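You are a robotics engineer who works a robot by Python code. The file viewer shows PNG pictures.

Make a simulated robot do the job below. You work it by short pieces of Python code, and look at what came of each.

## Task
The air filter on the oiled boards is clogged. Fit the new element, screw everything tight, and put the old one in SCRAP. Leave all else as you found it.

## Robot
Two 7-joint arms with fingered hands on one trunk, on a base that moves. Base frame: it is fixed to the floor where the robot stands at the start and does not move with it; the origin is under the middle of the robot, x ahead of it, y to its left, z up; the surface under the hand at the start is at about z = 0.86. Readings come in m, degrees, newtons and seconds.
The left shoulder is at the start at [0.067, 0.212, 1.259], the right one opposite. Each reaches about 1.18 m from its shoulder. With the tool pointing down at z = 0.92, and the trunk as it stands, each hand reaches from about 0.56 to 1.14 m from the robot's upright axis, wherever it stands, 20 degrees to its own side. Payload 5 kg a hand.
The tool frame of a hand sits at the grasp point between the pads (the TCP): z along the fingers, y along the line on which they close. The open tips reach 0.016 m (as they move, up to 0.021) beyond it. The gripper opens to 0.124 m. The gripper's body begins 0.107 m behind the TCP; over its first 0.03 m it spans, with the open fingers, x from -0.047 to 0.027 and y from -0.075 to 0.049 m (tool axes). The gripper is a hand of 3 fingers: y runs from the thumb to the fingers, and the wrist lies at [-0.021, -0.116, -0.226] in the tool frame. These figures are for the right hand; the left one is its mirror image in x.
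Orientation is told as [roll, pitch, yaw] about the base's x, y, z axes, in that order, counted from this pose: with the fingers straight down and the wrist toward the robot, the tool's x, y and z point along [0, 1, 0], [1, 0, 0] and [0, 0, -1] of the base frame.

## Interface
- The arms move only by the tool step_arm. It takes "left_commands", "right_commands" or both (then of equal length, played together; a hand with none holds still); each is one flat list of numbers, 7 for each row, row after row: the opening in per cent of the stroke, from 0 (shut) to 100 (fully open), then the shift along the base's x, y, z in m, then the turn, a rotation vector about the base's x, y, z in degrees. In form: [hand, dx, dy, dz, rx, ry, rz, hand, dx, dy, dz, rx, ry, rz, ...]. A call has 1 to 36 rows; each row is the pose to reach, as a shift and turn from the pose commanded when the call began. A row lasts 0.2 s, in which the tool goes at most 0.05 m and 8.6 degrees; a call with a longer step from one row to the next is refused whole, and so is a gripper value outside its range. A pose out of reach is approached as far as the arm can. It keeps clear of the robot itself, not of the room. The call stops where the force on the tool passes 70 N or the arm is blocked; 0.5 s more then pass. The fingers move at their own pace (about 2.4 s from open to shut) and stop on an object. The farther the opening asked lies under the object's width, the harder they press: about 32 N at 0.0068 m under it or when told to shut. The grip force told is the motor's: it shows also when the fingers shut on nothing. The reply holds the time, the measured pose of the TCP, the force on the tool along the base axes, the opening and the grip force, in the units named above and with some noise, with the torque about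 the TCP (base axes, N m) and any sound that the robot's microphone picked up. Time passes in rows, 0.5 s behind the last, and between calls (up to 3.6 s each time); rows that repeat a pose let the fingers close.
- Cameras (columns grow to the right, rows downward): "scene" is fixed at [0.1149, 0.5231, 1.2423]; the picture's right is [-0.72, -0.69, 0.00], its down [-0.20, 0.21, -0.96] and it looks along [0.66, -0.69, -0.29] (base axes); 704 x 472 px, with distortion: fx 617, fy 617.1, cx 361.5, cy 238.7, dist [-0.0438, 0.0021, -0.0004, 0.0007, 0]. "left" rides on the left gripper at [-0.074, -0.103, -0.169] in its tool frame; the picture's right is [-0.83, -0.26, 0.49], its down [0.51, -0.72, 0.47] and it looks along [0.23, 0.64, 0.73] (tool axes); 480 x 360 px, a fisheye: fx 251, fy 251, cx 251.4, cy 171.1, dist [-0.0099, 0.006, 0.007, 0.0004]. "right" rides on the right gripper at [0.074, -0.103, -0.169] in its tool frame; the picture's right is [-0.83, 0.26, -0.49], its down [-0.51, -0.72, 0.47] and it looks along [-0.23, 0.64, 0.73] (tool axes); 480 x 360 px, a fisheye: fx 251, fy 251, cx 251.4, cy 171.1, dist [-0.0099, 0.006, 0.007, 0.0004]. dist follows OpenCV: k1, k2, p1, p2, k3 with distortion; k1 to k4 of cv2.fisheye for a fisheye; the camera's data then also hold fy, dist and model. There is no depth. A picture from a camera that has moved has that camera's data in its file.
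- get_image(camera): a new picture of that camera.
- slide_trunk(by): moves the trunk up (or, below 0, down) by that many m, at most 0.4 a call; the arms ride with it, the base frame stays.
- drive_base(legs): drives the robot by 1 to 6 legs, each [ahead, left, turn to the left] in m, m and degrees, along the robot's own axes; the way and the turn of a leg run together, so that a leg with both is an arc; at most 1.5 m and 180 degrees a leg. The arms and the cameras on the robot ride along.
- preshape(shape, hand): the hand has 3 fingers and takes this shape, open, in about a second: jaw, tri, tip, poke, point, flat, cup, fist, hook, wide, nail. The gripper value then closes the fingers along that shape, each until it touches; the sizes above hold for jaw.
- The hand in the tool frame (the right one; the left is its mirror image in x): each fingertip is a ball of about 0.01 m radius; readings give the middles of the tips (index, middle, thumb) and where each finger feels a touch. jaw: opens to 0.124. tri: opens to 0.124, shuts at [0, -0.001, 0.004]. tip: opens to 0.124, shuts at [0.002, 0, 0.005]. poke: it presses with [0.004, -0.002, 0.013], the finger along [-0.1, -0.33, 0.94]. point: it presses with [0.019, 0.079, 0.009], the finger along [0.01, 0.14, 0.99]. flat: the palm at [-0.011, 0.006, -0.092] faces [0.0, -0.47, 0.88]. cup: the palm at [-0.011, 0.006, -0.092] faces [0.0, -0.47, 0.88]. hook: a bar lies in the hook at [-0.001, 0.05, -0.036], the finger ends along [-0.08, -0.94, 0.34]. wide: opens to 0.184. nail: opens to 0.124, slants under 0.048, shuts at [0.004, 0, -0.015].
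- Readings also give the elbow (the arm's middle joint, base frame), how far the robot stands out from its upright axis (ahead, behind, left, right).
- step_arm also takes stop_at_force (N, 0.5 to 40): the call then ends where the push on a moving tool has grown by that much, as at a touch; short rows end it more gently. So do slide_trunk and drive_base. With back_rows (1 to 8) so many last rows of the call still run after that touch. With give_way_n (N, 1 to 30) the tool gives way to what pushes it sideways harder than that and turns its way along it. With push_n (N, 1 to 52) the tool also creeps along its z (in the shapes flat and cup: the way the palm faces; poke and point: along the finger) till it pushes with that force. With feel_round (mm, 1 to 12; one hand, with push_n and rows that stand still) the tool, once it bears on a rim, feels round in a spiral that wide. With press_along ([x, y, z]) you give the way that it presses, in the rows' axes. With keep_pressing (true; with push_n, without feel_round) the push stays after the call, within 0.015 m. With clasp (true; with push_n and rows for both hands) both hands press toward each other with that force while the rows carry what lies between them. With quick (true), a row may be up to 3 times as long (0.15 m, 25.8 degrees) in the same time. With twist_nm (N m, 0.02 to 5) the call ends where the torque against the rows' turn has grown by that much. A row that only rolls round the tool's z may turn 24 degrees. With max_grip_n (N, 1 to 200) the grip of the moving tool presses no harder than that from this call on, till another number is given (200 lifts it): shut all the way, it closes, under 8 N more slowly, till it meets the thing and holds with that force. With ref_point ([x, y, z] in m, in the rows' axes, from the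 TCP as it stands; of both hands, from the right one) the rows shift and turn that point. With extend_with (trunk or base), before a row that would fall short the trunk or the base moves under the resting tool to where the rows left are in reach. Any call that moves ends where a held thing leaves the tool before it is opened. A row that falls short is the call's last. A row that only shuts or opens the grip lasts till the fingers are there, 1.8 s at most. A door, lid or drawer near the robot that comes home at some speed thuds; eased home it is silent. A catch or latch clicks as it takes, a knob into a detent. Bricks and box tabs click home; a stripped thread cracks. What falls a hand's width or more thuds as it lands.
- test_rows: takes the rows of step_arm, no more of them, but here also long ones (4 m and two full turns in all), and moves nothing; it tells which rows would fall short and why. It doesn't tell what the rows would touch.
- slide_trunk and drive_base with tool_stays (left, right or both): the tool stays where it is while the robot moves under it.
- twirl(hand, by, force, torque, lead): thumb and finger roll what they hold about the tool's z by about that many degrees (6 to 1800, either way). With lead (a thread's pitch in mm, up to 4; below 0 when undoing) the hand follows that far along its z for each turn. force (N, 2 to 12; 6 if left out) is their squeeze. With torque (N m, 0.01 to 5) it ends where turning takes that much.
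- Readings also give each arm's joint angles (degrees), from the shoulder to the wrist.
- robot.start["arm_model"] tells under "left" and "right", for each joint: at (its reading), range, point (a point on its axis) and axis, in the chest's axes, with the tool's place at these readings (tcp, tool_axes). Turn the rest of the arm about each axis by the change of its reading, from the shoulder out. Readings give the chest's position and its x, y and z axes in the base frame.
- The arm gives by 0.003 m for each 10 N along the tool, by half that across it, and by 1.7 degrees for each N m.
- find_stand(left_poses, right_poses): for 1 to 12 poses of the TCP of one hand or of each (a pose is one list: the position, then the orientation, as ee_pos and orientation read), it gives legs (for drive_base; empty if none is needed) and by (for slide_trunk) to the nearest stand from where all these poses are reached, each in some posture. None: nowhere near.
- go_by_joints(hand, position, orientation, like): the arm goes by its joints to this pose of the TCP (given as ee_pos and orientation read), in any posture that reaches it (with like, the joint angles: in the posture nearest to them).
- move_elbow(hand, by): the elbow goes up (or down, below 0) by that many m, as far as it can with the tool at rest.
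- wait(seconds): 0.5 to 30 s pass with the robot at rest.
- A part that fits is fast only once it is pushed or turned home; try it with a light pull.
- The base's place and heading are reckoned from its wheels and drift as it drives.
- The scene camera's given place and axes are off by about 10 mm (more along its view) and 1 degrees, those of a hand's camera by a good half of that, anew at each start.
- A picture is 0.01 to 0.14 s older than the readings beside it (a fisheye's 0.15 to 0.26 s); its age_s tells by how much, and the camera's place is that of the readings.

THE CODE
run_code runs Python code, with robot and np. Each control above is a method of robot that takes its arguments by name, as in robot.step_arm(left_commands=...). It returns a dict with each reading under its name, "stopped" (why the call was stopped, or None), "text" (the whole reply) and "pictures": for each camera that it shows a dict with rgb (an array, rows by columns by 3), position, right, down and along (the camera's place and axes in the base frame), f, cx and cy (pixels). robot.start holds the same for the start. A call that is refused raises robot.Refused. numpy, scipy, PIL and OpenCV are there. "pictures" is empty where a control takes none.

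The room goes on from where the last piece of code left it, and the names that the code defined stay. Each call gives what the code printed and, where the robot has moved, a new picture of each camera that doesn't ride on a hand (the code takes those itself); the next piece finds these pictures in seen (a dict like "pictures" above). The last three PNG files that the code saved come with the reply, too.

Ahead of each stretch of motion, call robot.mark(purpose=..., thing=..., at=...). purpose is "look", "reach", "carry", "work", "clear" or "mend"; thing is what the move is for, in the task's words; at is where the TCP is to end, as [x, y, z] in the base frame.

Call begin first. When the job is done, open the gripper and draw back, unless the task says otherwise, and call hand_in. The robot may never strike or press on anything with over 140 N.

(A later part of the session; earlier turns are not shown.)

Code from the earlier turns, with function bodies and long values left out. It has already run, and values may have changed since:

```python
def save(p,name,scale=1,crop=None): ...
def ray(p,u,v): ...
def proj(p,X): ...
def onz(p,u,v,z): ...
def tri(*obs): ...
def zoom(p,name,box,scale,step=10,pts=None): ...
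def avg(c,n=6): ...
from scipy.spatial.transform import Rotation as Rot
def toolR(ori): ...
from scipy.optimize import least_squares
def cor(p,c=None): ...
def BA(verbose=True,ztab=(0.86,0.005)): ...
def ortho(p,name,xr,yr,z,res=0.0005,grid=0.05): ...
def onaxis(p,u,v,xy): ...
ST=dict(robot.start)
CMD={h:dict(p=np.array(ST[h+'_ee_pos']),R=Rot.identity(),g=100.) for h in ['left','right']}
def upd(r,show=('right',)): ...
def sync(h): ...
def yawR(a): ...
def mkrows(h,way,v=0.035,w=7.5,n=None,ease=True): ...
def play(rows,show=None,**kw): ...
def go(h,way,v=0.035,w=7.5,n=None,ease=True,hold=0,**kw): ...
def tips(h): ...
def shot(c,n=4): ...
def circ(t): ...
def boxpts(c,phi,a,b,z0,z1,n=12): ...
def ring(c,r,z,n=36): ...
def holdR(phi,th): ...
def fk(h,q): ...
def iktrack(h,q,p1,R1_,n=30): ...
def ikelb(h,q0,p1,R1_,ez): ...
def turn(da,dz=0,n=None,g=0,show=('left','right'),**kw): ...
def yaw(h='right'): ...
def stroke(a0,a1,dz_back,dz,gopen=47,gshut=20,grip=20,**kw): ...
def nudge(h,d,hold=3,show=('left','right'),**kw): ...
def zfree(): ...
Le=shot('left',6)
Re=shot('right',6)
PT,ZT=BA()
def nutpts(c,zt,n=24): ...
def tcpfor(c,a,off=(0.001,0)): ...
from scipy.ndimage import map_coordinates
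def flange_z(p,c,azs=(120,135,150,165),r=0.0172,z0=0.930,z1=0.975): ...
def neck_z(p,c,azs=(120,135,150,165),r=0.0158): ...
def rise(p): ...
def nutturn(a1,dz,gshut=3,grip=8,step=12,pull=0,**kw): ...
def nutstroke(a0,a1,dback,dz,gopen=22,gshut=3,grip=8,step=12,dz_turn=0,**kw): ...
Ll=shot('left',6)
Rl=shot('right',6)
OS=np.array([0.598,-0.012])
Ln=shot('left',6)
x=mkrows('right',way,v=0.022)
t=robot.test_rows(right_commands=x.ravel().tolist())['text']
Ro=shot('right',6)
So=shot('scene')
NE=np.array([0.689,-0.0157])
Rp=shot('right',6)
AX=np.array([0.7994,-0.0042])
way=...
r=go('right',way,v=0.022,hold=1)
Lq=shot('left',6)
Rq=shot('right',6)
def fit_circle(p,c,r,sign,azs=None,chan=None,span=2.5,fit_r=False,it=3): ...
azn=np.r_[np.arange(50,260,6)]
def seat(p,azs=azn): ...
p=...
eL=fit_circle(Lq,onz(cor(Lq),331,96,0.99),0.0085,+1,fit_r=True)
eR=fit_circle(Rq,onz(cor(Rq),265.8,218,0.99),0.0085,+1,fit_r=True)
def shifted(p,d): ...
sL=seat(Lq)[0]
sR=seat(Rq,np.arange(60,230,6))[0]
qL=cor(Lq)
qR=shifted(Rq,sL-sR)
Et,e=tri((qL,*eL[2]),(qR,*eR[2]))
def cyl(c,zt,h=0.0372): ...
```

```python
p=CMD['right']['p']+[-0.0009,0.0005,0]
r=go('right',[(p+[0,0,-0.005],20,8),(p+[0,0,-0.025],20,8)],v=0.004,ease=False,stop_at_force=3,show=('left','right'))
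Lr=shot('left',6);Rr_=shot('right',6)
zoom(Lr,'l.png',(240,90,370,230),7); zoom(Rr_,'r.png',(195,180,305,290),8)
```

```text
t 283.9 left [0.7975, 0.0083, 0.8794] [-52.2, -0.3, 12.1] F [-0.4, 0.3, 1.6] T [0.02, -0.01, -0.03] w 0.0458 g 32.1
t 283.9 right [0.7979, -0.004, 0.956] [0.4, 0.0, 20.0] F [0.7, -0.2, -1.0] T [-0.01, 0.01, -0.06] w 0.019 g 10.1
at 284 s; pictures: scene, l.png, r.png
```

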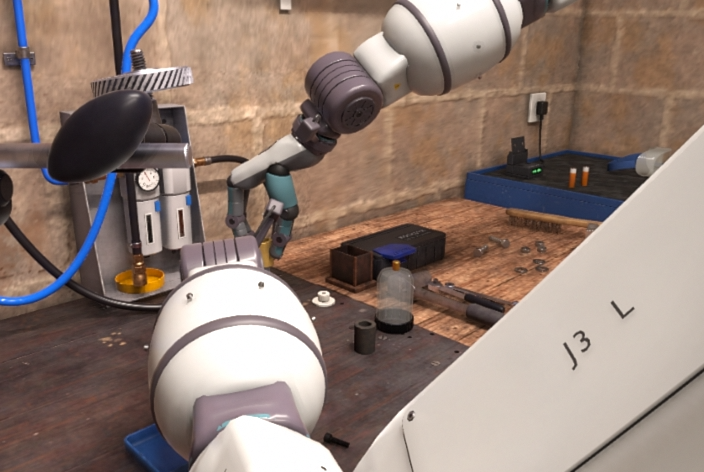

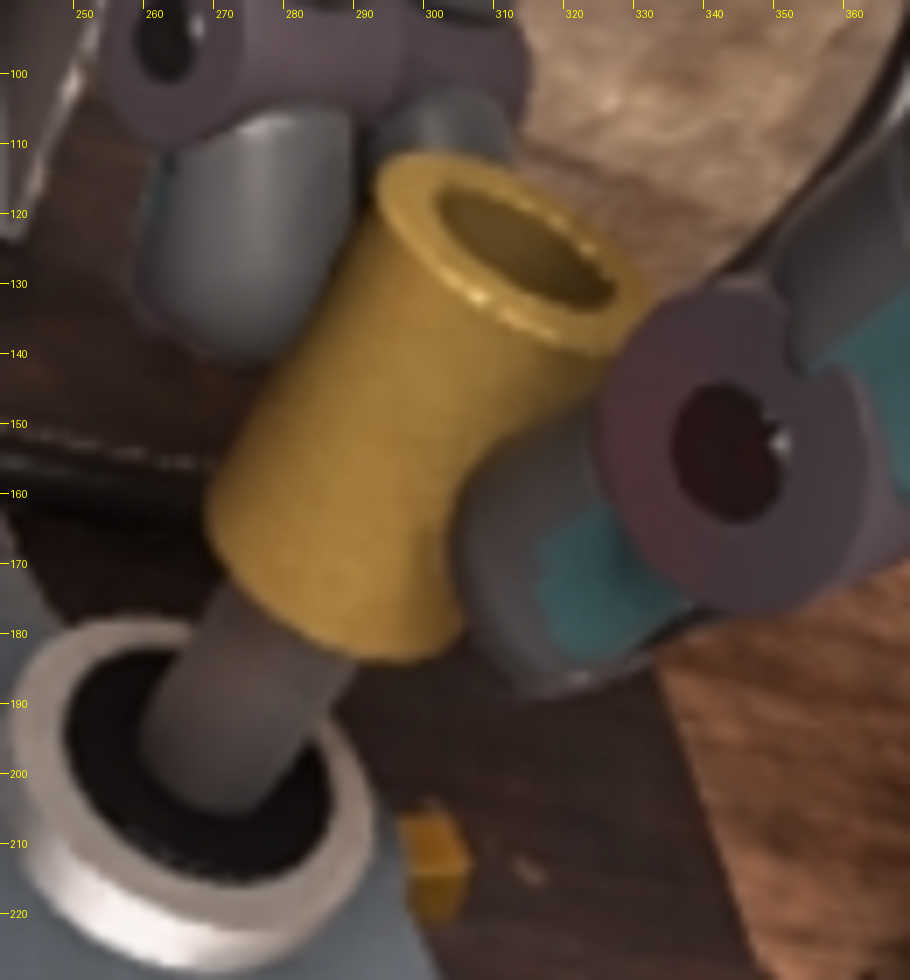

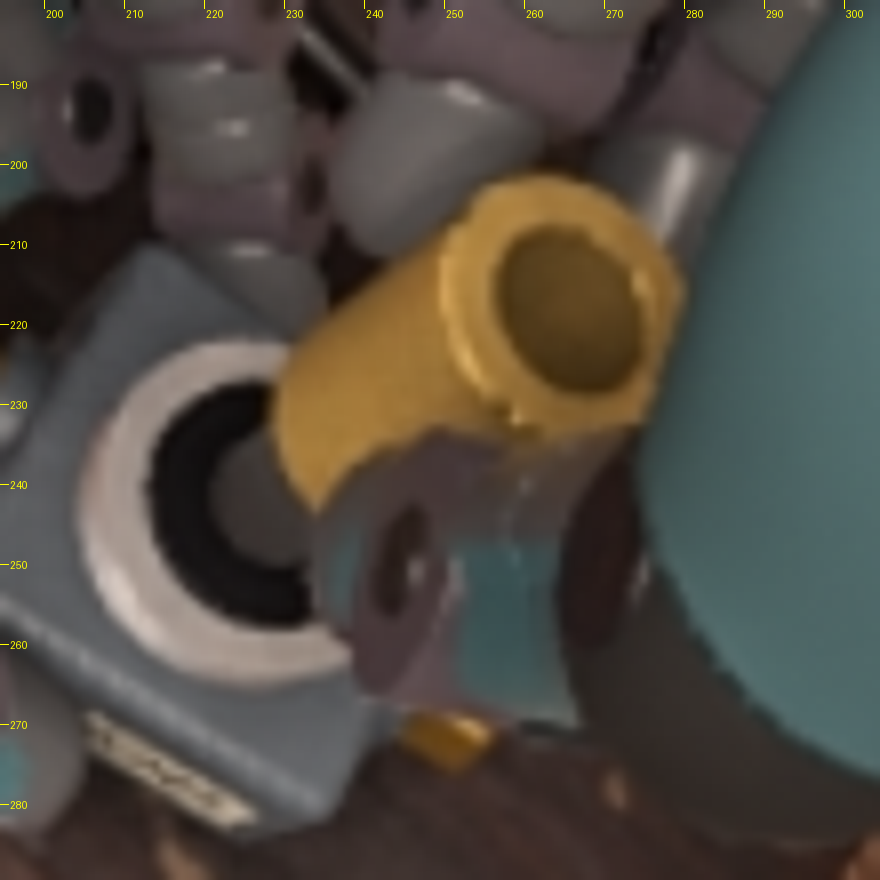

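```python
p=CMD['right']['p'].copy()
r=go('right',[(p+[0,0,-0.034],20,8)],v=0.004,ease=False,stop_at_force=4,show=('left','right'))
Ls=shot('left',6);Rs=shot('right',6); print(circ(tips('right')))
sL=seat(Ls)[0]
zoom(Ls,'l.png',(230,120,350,240),8,pts=proj(cor(Ls),cyl(sL,0.9395,0.038))); zoom(Rs,'r.png',(195,180,305,290),8)
```

```text
STOPPED: stopped in row 9 (right hand): the force on the tool changed by as much as was asked; the commanded pose now lies on the row's line, as far along as the tool got
t 286.4 left [0.7973, 0.0083, 0.8794] [-52.2, -0.3, 12.2] F [-0.8, -0.6, 1.7] T [0.01, -0.03, -0.02] w 0.0458 g 32.0
t 286.4 right [0.7965, -0.0034, 0.9263] [0.4, -0.1, 20.0] F [0.0, -0.4, 1.0] T [0.01, -0.05, -0.01] w 0.019 g 10.1
(array([ 0.798 , -0.0044]), np.float64(0.0216))
at 286 s; pictures: scene, l.png, r.png
```

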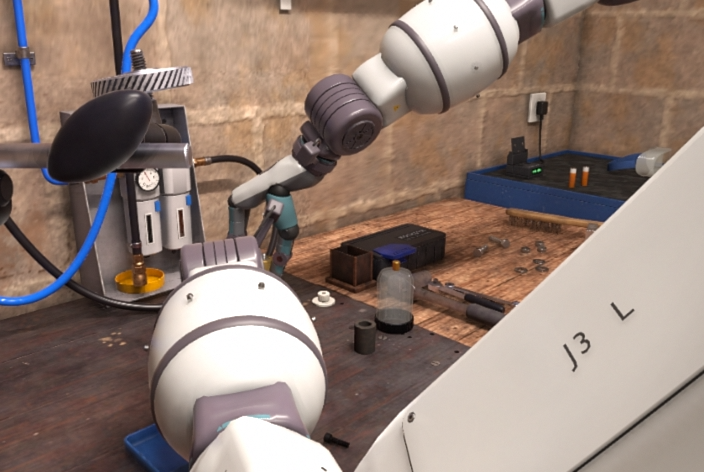

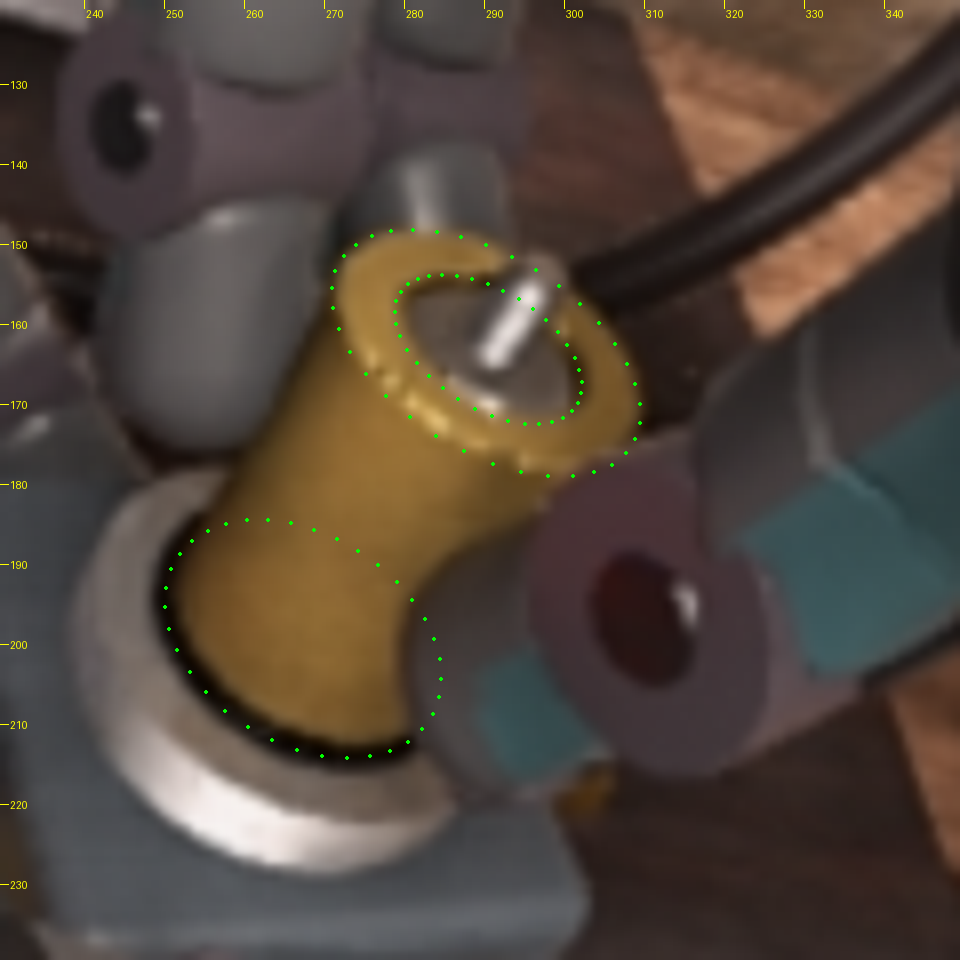

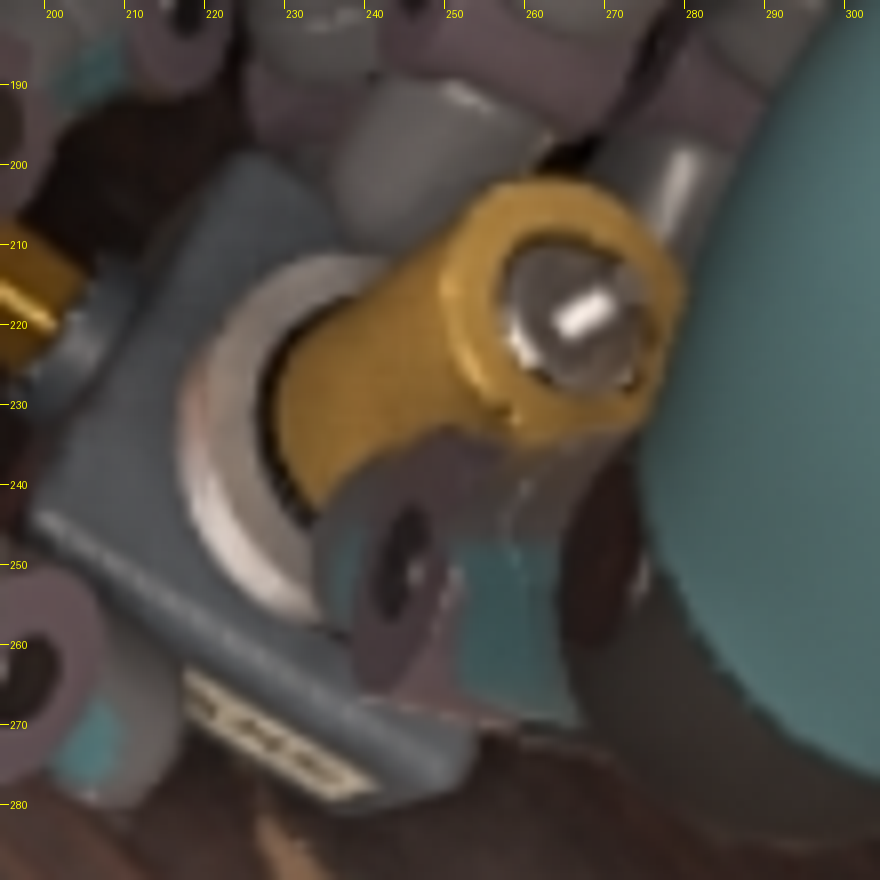

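```python
p=CMD['right']['p'].copy(); NS=np.array([0.7507,-0.0793])
robot.mark(purpose='clear',thing='new element',at=[*AX,0.975])
r=go('right',[(p,CMD['right']['R'],34)],n=1)
robot.mark(purpose='reach',thing='white nut',at=[*NS,0.8795])
way=[(p+[0,0,0.025],20,34),(p+[-0.003,-0.005,0.044],19,32),((0.77,-0.055,0.965),11,30),((*NS,0.925),5,28),((*NS,0.897),5,26)]
r=go('right',way,v=0.024,hold=1)
Lt=shot('left',6);Rt=shot('right',6)
print(r['right_fingertips'])
nR=fit_circle(Rt,[*NS,0.8755],0.003,+1,fit_r=True); print(nR)
zoom(Rt,'r.png',(195,180,305,290),8,pts=proj(cor(Rt),np.vstack([nutpts(NS,0.8755),tips('right')])))
zoom(Lt,'l.png',(290,210,400,320),8,pts=proj(cor(Lt),np.vstack([nutpts(NS,0.8755),tips('right')])))
```

```text
t 287.7 right [0.7967, -0.0032, 0.9262] [0.4, -0.1, 20.0] F [0.1, -0.8, 0.1] T [-0.01, 0.01, 0.0] w 0.0417 g 0.0
t 290.0 right [0.7519, -0.078, 0.8982] [-0.2, -0.1, 5.0] F [0.2, 0.0, 0.1] T [0.01, -0.02, 0.03] w 0.0326 g 0.0
[[0.0123, 0.0263, 0.0048], [-0.0122, 0.0261, 0.0041], [0.0, -0.0263, 0.0041]]
(array([ 0.75344695, -0.07998993,  0.8755    ]), np.float64(0.003336155070511217), array([243.08755653, 233.87265702]), np.float64(0.11209617212008059))
at 290 s; pictures: scene, r.png, l.png
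```

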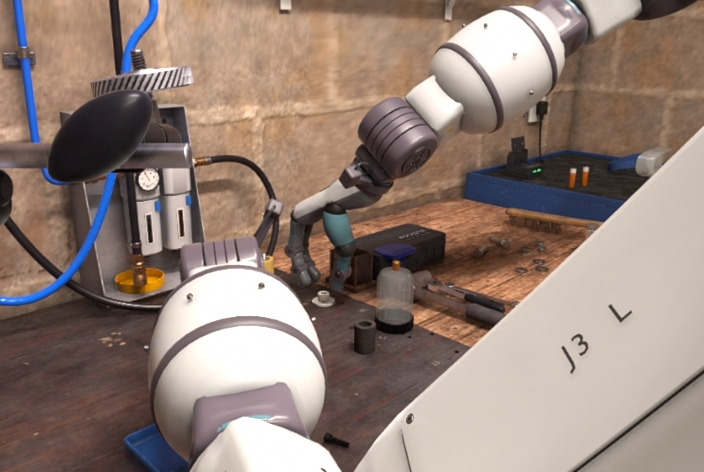

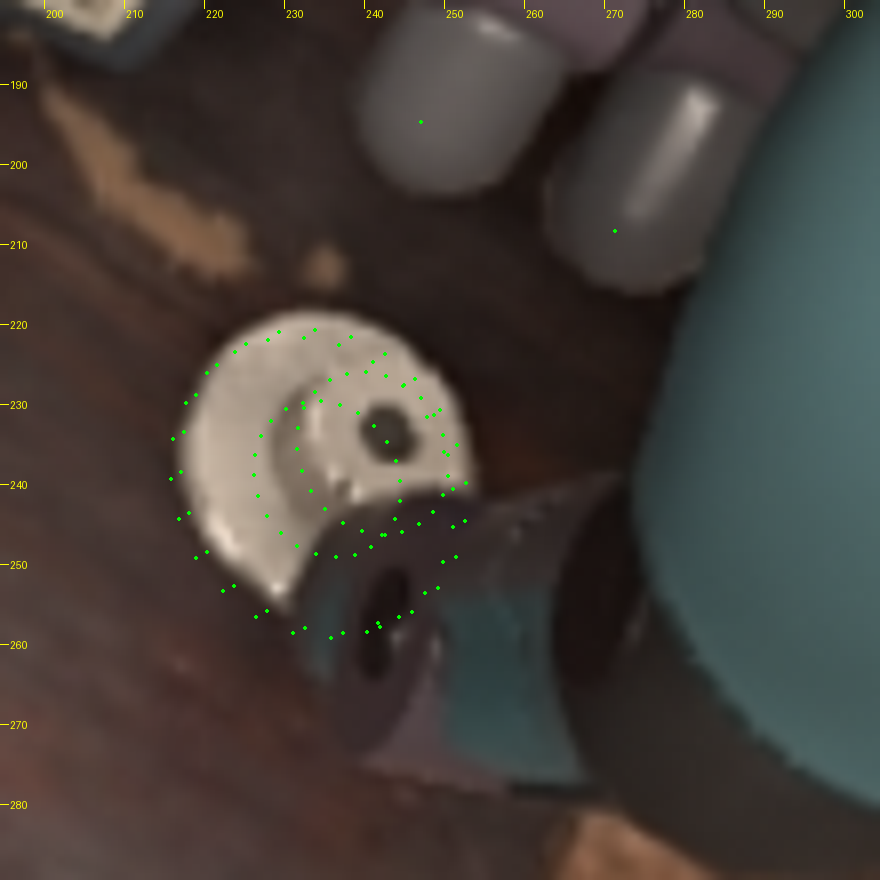

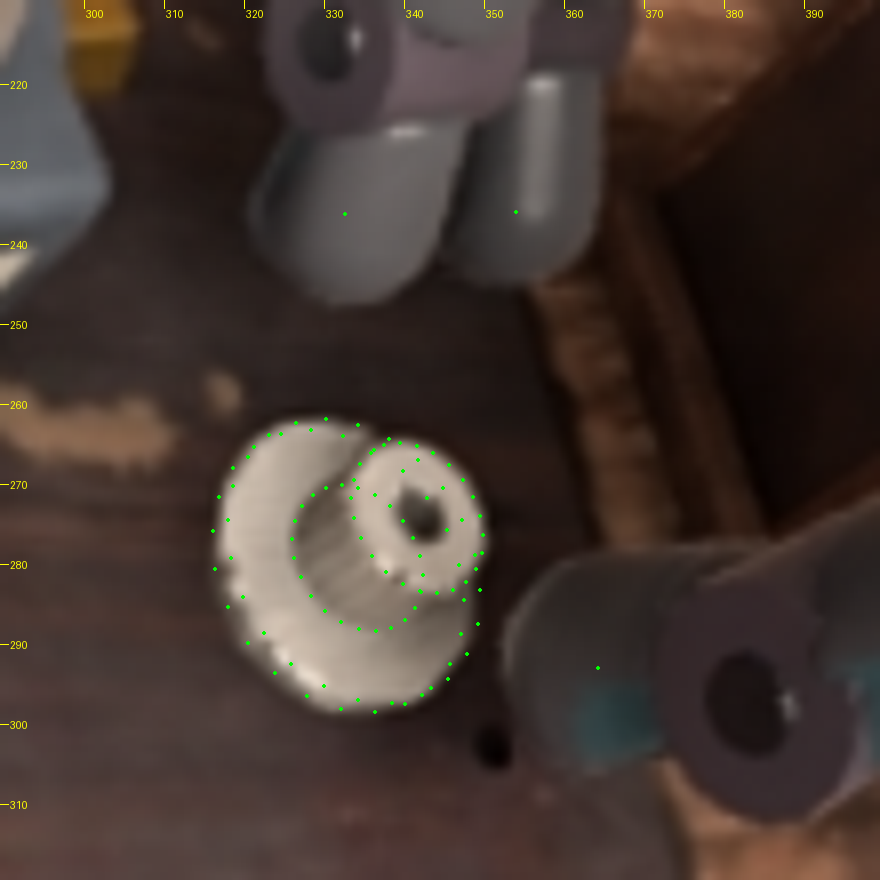

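```python
p=CMD['right']['p']+[0.0003,-0.0015,-0.0187]
r=go('right',[(p,5,24)],v=0.008)
r=go('right',[(p,5,2)],n=1,hold=3,max_grip_n=8)
print(r['right_fingertips'],r.get('right_touch'),circ(tips('right')),r['right_mean force'])
Lu=shot('left',6);Ru=shot('right',6)
zoom(Ru,'r.png',(195,180,305,290),8,pts=proj(cor(Ru),tips('right')))
zoom(Lu,'l.png',(290,210,400,320),8,pts=proj(cor(Lu),np.vstack([nutpts(NS,0.8755),tips('right')])))
```

```text
t 291.1 right [0.751, -0.081, 0.8791] [-0.1, 0.0, 5.2] F [0.6, -0.5, 0.2] T [-0.02, 0.02, -0.02] w 0.0305 g 0.0
t 293.2 right [0.7518, -0.081, 0.8798] [-0.1, 0.0, 5.2] F [-0.2, 0.2, 1.4] T [0.01, -0.04, 0.0] w 0.0103 g 7.9
[[0.0124, 0.0138, 0.0054], [-0.0122, 0.0117, 0.0036], [-0.0006, -0.0162, 0.0027]] [[0.0083, 0.014, 0.0136], [-0.0043, 0.0071, 0.0026], [0.0008, -0.009, 0.0053]] (array([ 0.7526, -0.0798]), np.float64(0.0172)) [0.05, -0.05, 0.78]
at 293 s; pictures: scene, r.png, l.png
```

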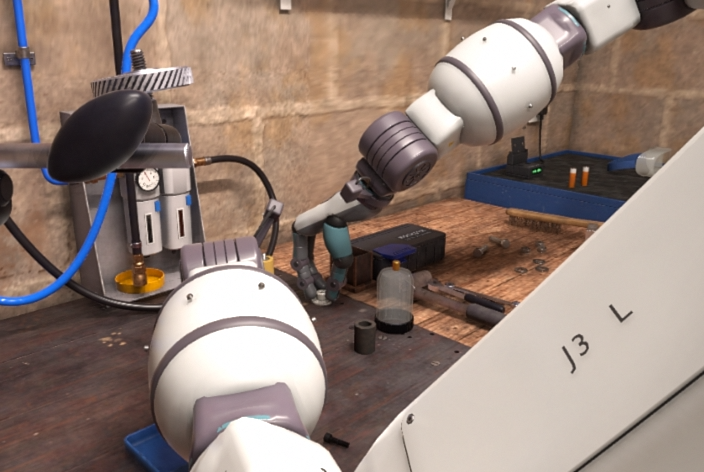

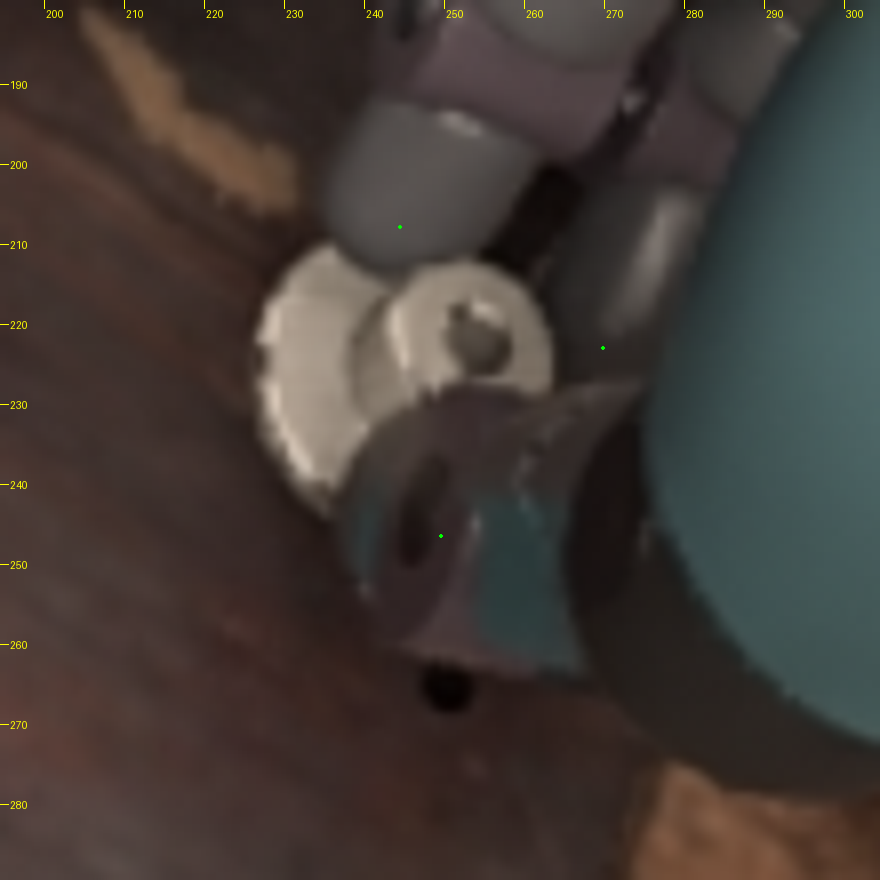

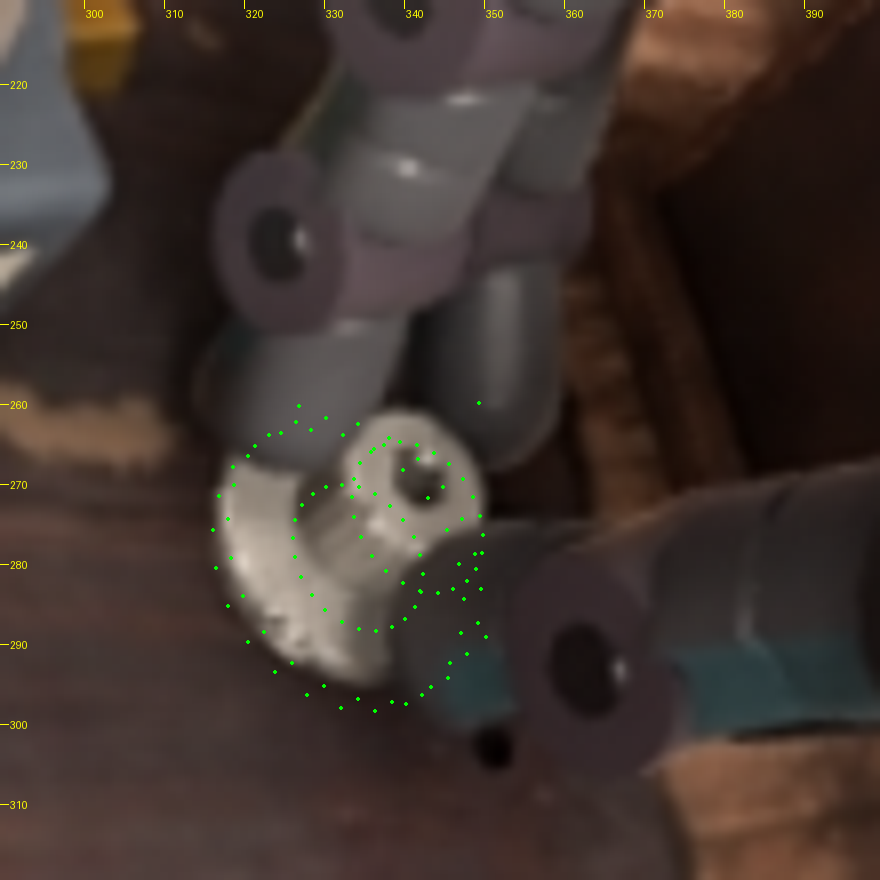

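```python
robot.mark(purpose='carry',thing='white nut (onto the stud)',at=[*AX,0.963])
p=CMD['right']['p'].copy(); xy=tcpfor([0.7990,-0.0043],42,(0.001,0.001))
way=[(p+[0,0,0.02],5,2),((0.76,-0.066,0.95),15,2),((0.787,-0.025,0.984),35,2),((*xy,0.983),42,2),((*xy,0.9735),42,2)]
r=go('right',way,v=0.022,hold=1)
print(r['right_fingertips'],r.get('right_touch'),circ(tips('right')))
Lv=shot('left',6);Rv=shot('right',6)
zoom(Rv,'r.png',(195,180,305,290),8); zoom(Lv,'l.png',(250,85,360,195),9)
```

```text
t 295.7 right [0.8001, -0.007, 0.9742] [-0.3, -0.2, 42.0] F [0.2, 0.2, 0.1] T [0.04, 0.05, 0.0] w 0.0097 g 7.9
[[0.0128, 0.0128, 0.0056], [-0.0116, 0.0113, 0.003], [0.0003, -0.0165, 0.0035]] [[0.0076, 0.0078, 0.0051], [-0.0047, 0.0059, 0.004], [0.0006, -0.0075, 0.0042]] (array([ 0.7995, -0.0058]), np.float64(0.0169))
at 296 s; pictures: scene, r.png, l.png
```

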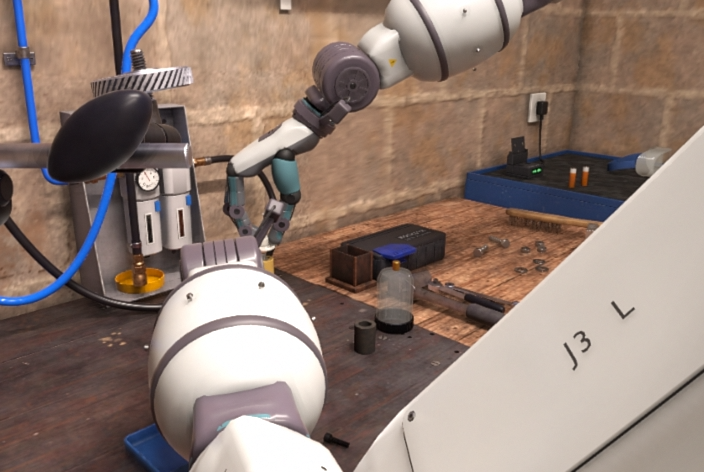

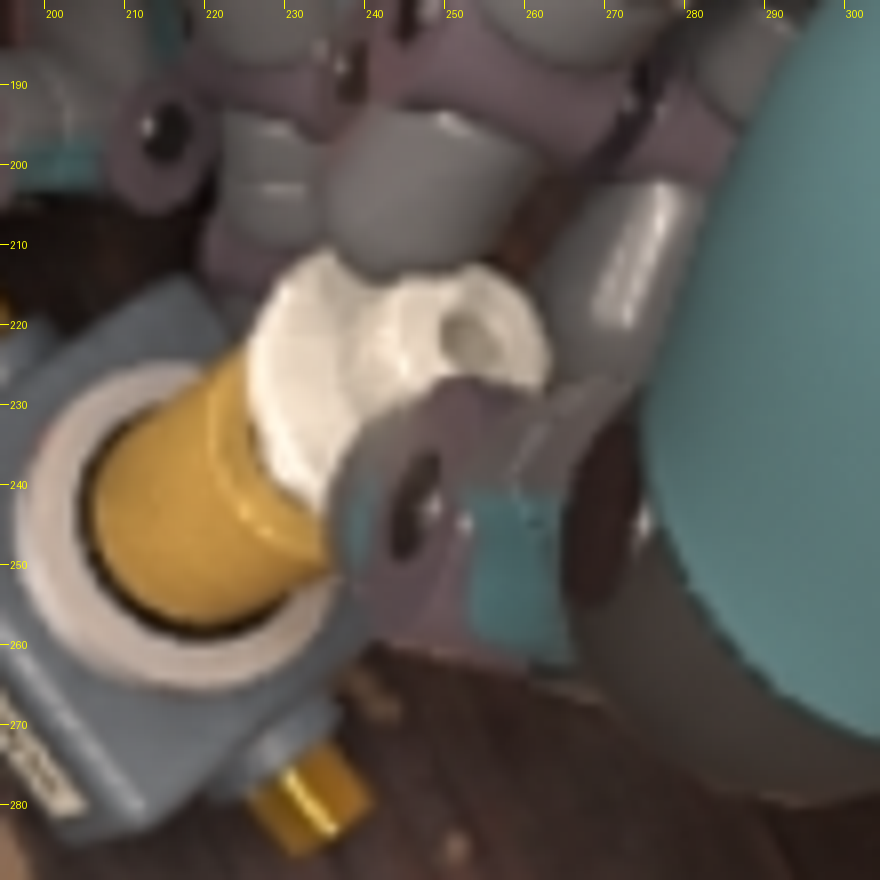

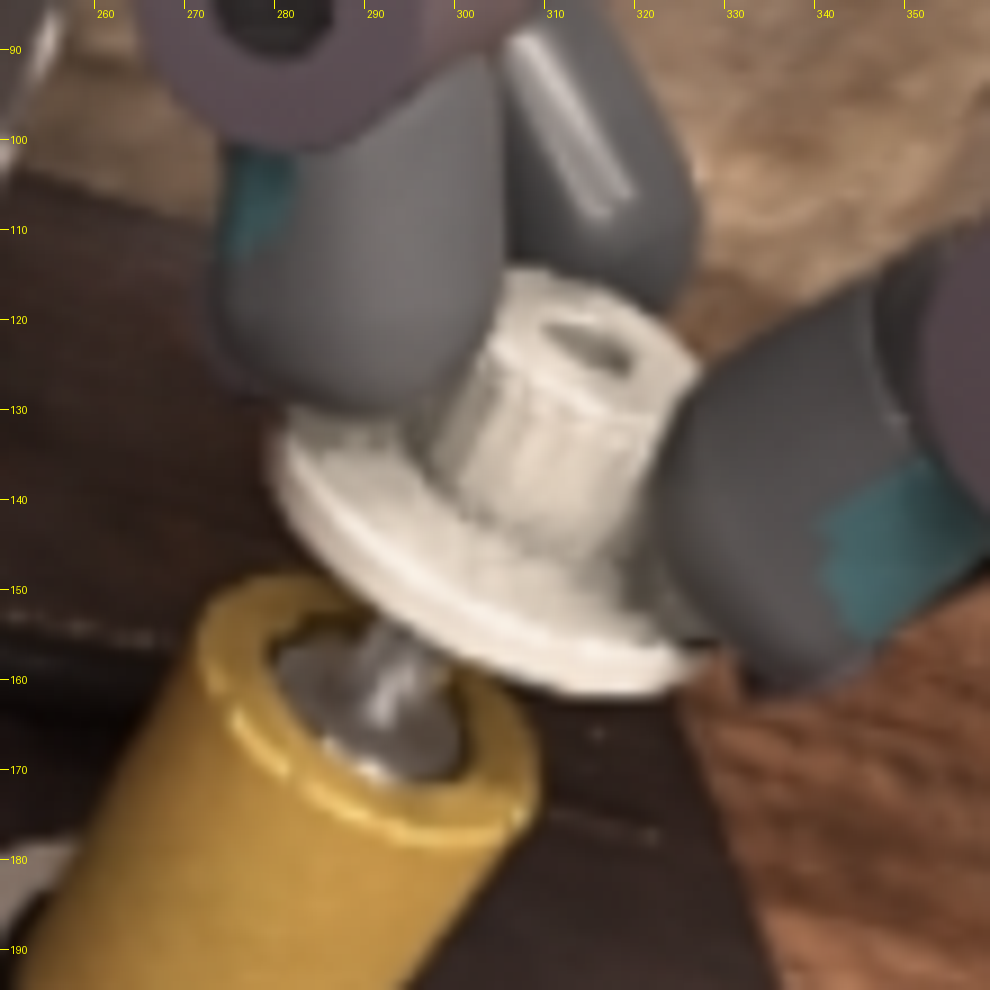

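```python
def circ3(c,Rm,r,dz,azs):
    a=np.radians(azs); return c+np.c_[r*np.cos(a),r*np.sin(a),np.full(len(a),dz)]@Rm.T
def edges(q,Xf,sign,chan=(0,0,1),span=3):
    uv=proj(q,Xf(1,0)); t=proj(q,Xf(1,0.5))-uv; n=np.c_[t[:,1],-t[:,0]]; n/=np.linalg.norm(n,axis=1)[:,None]
    n*=np.sign(((proj(q,Xf(1.05,0))-uv)*n).sum(1))[:,None]
    g=q['rgb'].astype(float)@np.array(chan,float); s=np.arange(-span,span+.01,.1); S=uv[:,None]+n[:,None]*s[None,:,None]
    G=np.gradient(map_coordinates(g,[S[...,1],S[...,0]],order=3),axis=1)*sign
    return uv+n*s[G.argmax(1)][:,None],n
def fit_nut(views,c0,shape=(0.0172,0.0150),free_shape=False):
    x=np.r_[c0,0,0,shape]
    def parts(x):
        Rm=Rot.from_rotvec([x[3],x[4],0]).as_matrix(); out=[]
        for q,azs in views:
            out.append((q,lambda k,da,azs=azs:circ3(x[:3],Rm,x[5]*k,-x[6],azs+da),-1))
            out.append((q,lambda k,da:circ3(x[:3],Rm,0.0032*k,0,np.arange(0,360,20)+da),+1))
        return out
    for it in range(4):
        E=[edges(q,f,s,span=3 if s<0 and it<2 else 1.5) for q,f,s in parts(x)]
        def res(y):
            r=[((proj(q,f(1,0))-e)*n).sum(1) for (q,f,s),(e,n) in zip(parts(y),E)]
            r.append((y[3:5])*1000 if free_shape else (y[5:]-shape)*1e5); return np.concatenate(r)
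        sol=least_squares(res,x,loss='soft_l1',f_scale=0.3,x_scale=[.001]*3+[.05]*2+[.001]*2); x=sol.x
    Rm=Rot.from_rotvec([x[3],x[4],0]).as_matrix()
    return x,x[:3]-Rm[:,2]*x[6],np.abs(sol.fun).mean(),Rm
def pair(L,R,azR):
    sL=seat(L)[0]; sR=seat(R,azR)[0]; return cor(L),shifted(R,sL-sR),sL
qL,qR,sL=pair(Le,Re,np.arange(90,250,6))
x,b,e,_=fit_nut([(qL,np.arange(70,235,5)),(qR,np.arange(90,240,5))],[*sL[:2],0.955],free_shape=True); print('reference',x.round(4),b-sL,e); SH=tuple(x[5:]); REF=b-sL
qL,qR,sL=pair(Lv,Rv,np.arange(110,270,6))
T,e=tri((qL,315,123.3),(qR,253.3,222.3)); print(T,e,sL)
x,b,e,Rm=fit_nut([(qL,np.arange(75,205,5)),(qR,np.arange(125,215,5))],T,SH); print('now',x.round(4),'tilt',np.degrees(x[3:5]),'bottom-seat',b-sL,e)
mp=np.vstack([circ3(x[:3],Rm,x[5],-x[6],np.arange(0,360,10)),circ3(x[:3],Rm,0.0032,0,np.arange(0,360,30)),circ3(x[:3],Rm,0.009,0,np.arange(0,360,15)),circ3(x[:3],Rm,0.009,-0.011,np.arange(0,360,15)),ring(sL,0.014,0.9395)])
zoom(Rv,'r.png',(195,180,305,290),8,pts=proj(qR,mp)); zoom(Lv,'l.png',(250,85,360,195),9,pts=proj(qL,mp))
```

```text
reference [ 0.7984 -0.0033  0.9557  0.      0.      0.017   0.015 ] [ 6.83750164e-05 -3.49000268e-04  3.91642126e-02] 0.29474831602495394
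[ 0.7979 -0.0029  0.9727] [0.0006, 0.0006] [ 0.79812121 -0.00382089  0.9015    ]
now [ 0.798  -0.0033  0.9725 -0.0602  0.0347  0.017   0.015 ] tilt [-3.45173579  1.98533454] bottom-seat [-0.00065476 -0.00041365  0.05601108] 0.3661962146134571
at 296 s; pictures: r.png, l.png
```

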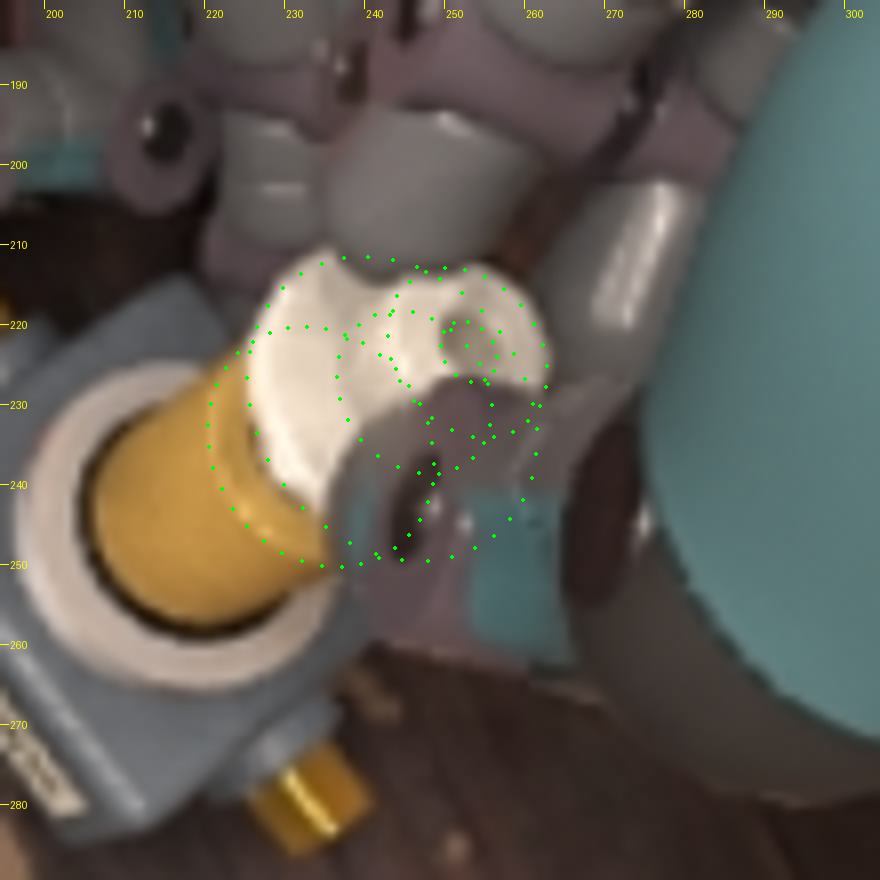

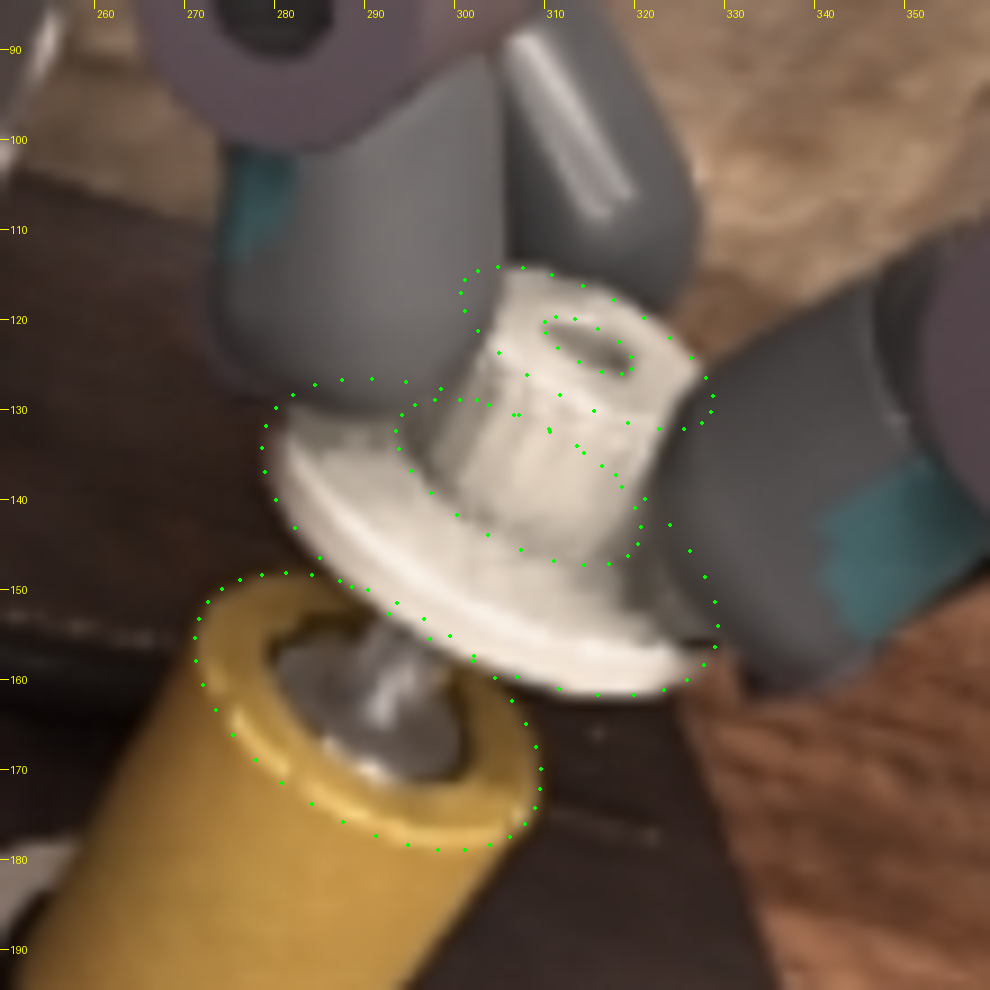

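```python
Rn_=Rot.from_rotvec([3.0,-1.7,0],degrees=True)*CMD['right']['R']
p=CMD['right']['p']+[0.0002,-0.0008,-0.0075]
r=go('right',[(p,Rn_,2)],n=3,hold=1)
def look_nut():
    global Lv,Rv
    Lv=shot('left',6);Rv=shot('right',6)
    qL,qR,sL=pair(Lv,Rv,np.arange(110,270,6))
    T=np.array([sL[0],sL[1],ST['right_ee_pos'][2]-0.002])
    hL=fit_circle(Lv,T,0.0032,+1,span=3.5)[2]; hR=fit_circle(Rv,onz(cor(Rv),253.3,222.3,T[2]),0.0032,+1)[2]
    T,e=tri((qL,*hL),(qR,*hR)); print(T,e)
    x,b,e,Rm=fit_nut([(qL,np.arange(75,205,5)),(qR,np.arange(125,215,5))],T,SH); print('tilt',np.degrees(x[3:5]).round(1),'bottom vs tight',((b-sL-REF)*1000).round(1),e)
    mp=np.vstack([circ3(x[:3],Rm,x[5],-x[6],np.arange(0,360,10)),circ3(x[:3],Rm,0.0032,0,np.arange(0,360,30)),circ3(x[:3],Rm,0.009,0,np.arange(0,360,15)),ring(sL,0.014,0.9395)])
    zoom(Rv,'r.png',(195,180,305,290),8,pts=proj(qR,mp)); zoom(Lv,'l.png',(250,85,360,195),9,pts=proj(qL,mp))
    return x,b-sL-REF
x,d=look_nut()
```

```text
t 296.7 right [0.8006, -0.0069, 0.9673] [1.0, -3.3, 41.7] F [0.3, 0.2, 0.4] T [0.01, 0.0, -0.02] w 0.0097 g 8.0
[ 0.798  -0.0036  0.966 ] [0.0004, 0.0004]
tilt [-0.1 -1.2] bottom vs tight [ 0.5  0.5 10.1] 0.30164365464738946
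at 297 s; pictures: scene, r.png, l.png
```

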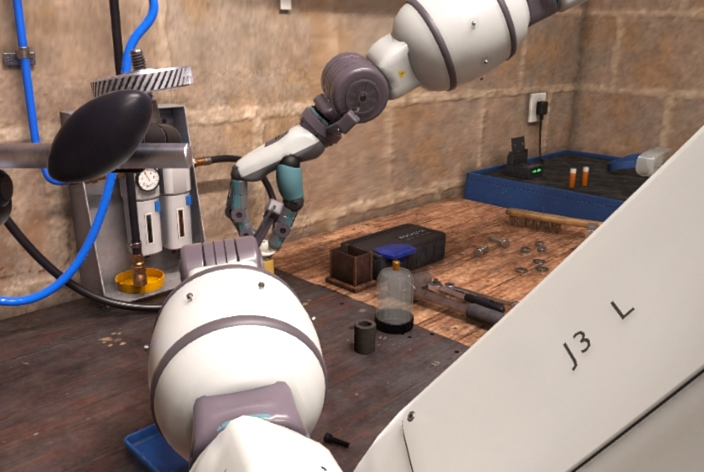

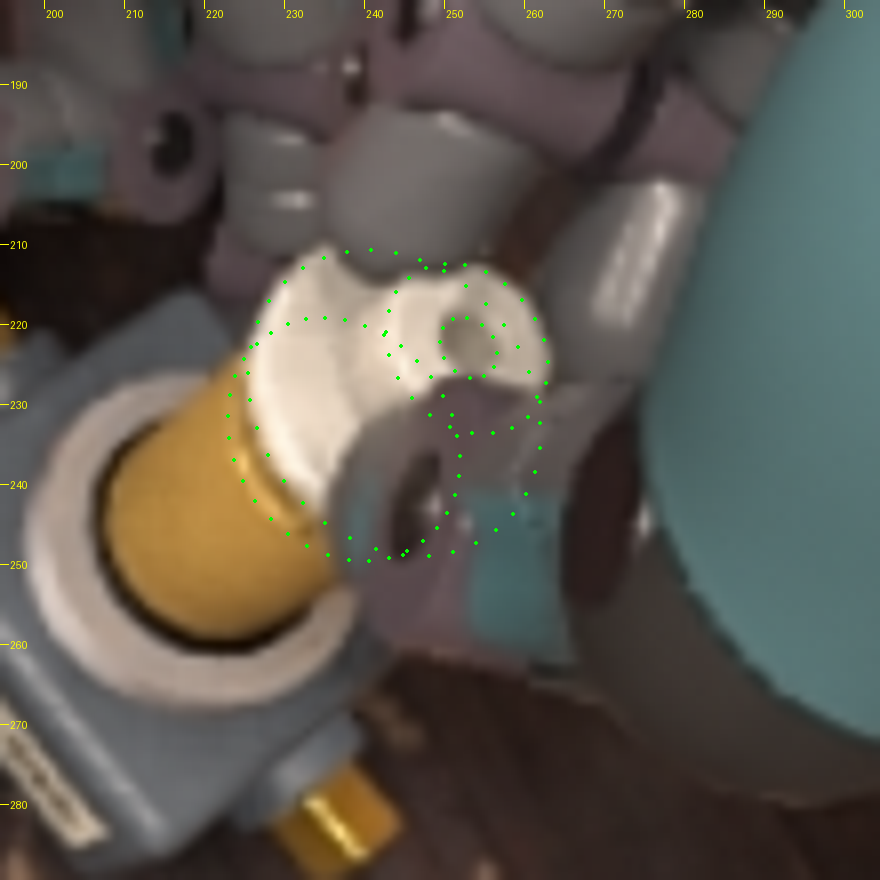

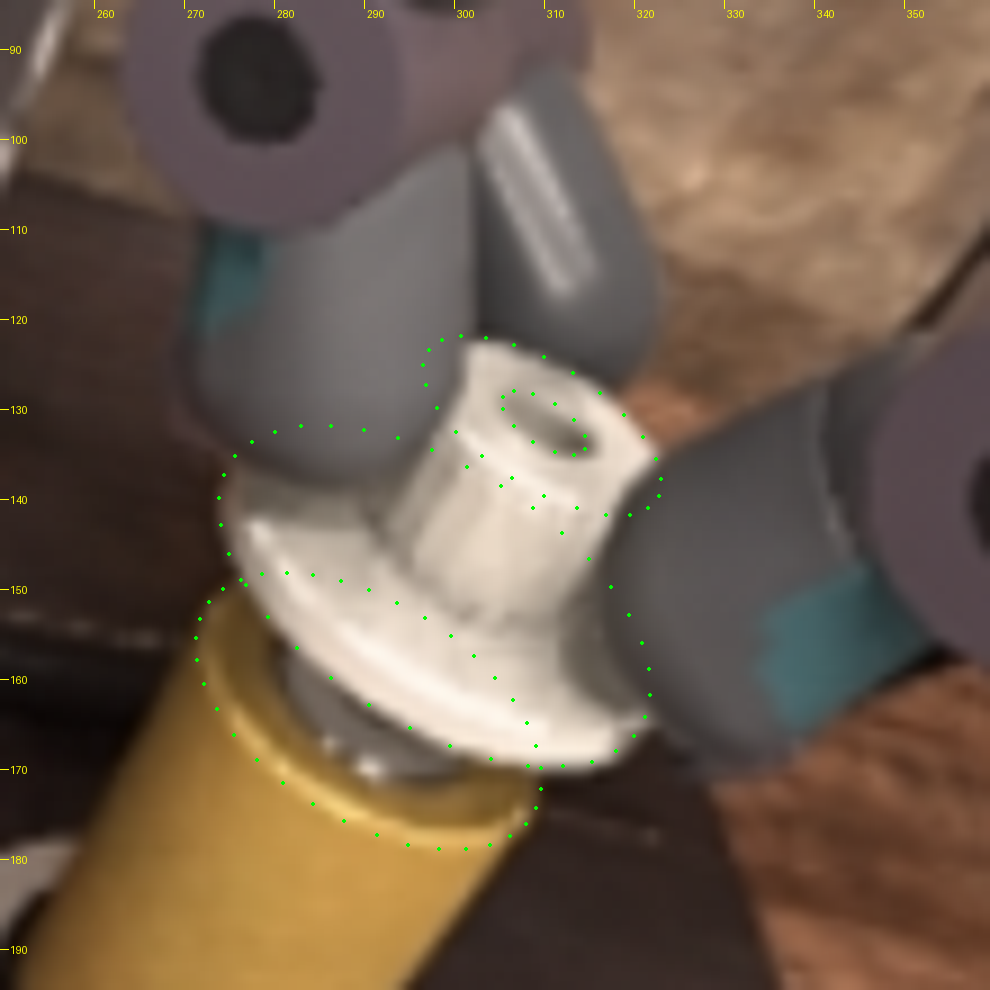

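```python
p=CMD['right']['p']+[-0.0004,-0.0004,0]
r=go('right',[(p+[0,0,-0.001],Rn_,2),(p+[0,0,-0.0085],Rn_,2)],v=0.0015,ease=False,stop_at_force=2.5,show=('left','right'))
print(r.get('right_touch'))
x,d=look_nut()
```

```text
STOPPED: stopped in row 6 (right hand): the force on the tool changed by as much as was asked; the commanded pose now lies on the row's line, as far along as the tool got
t 298.6 left [0.7974, 0.0083, 0.8794] [-52.2, -0.3, 12.2] F [1.0, -0.2, 0.1] T [-0.03, -0.01, 0.0] w 0.0458 g 31.8
t 298.6 right [0.8003, -0.0066, 0.9612] [1.0, -3.3, 41.7] F [-0.6, -0.4, 1.2] T [0.03, -0.03, 0.01] w 0.0093 g 7.6
[[0.0081, 0.0089, 0.0088], [-0.0053, 0.0062, 0.0044], [0.0016, -0.0077, 0.0038]]
[ 0.7978 -0.0037  0.9602] [0.0004, 0.0004]
tilt [ 0.9 -0.2] bottom vs tight [0.  0.5 4.1] 0.2897795227073949
at 299 s; pictures: scene, r.png, l.png
```

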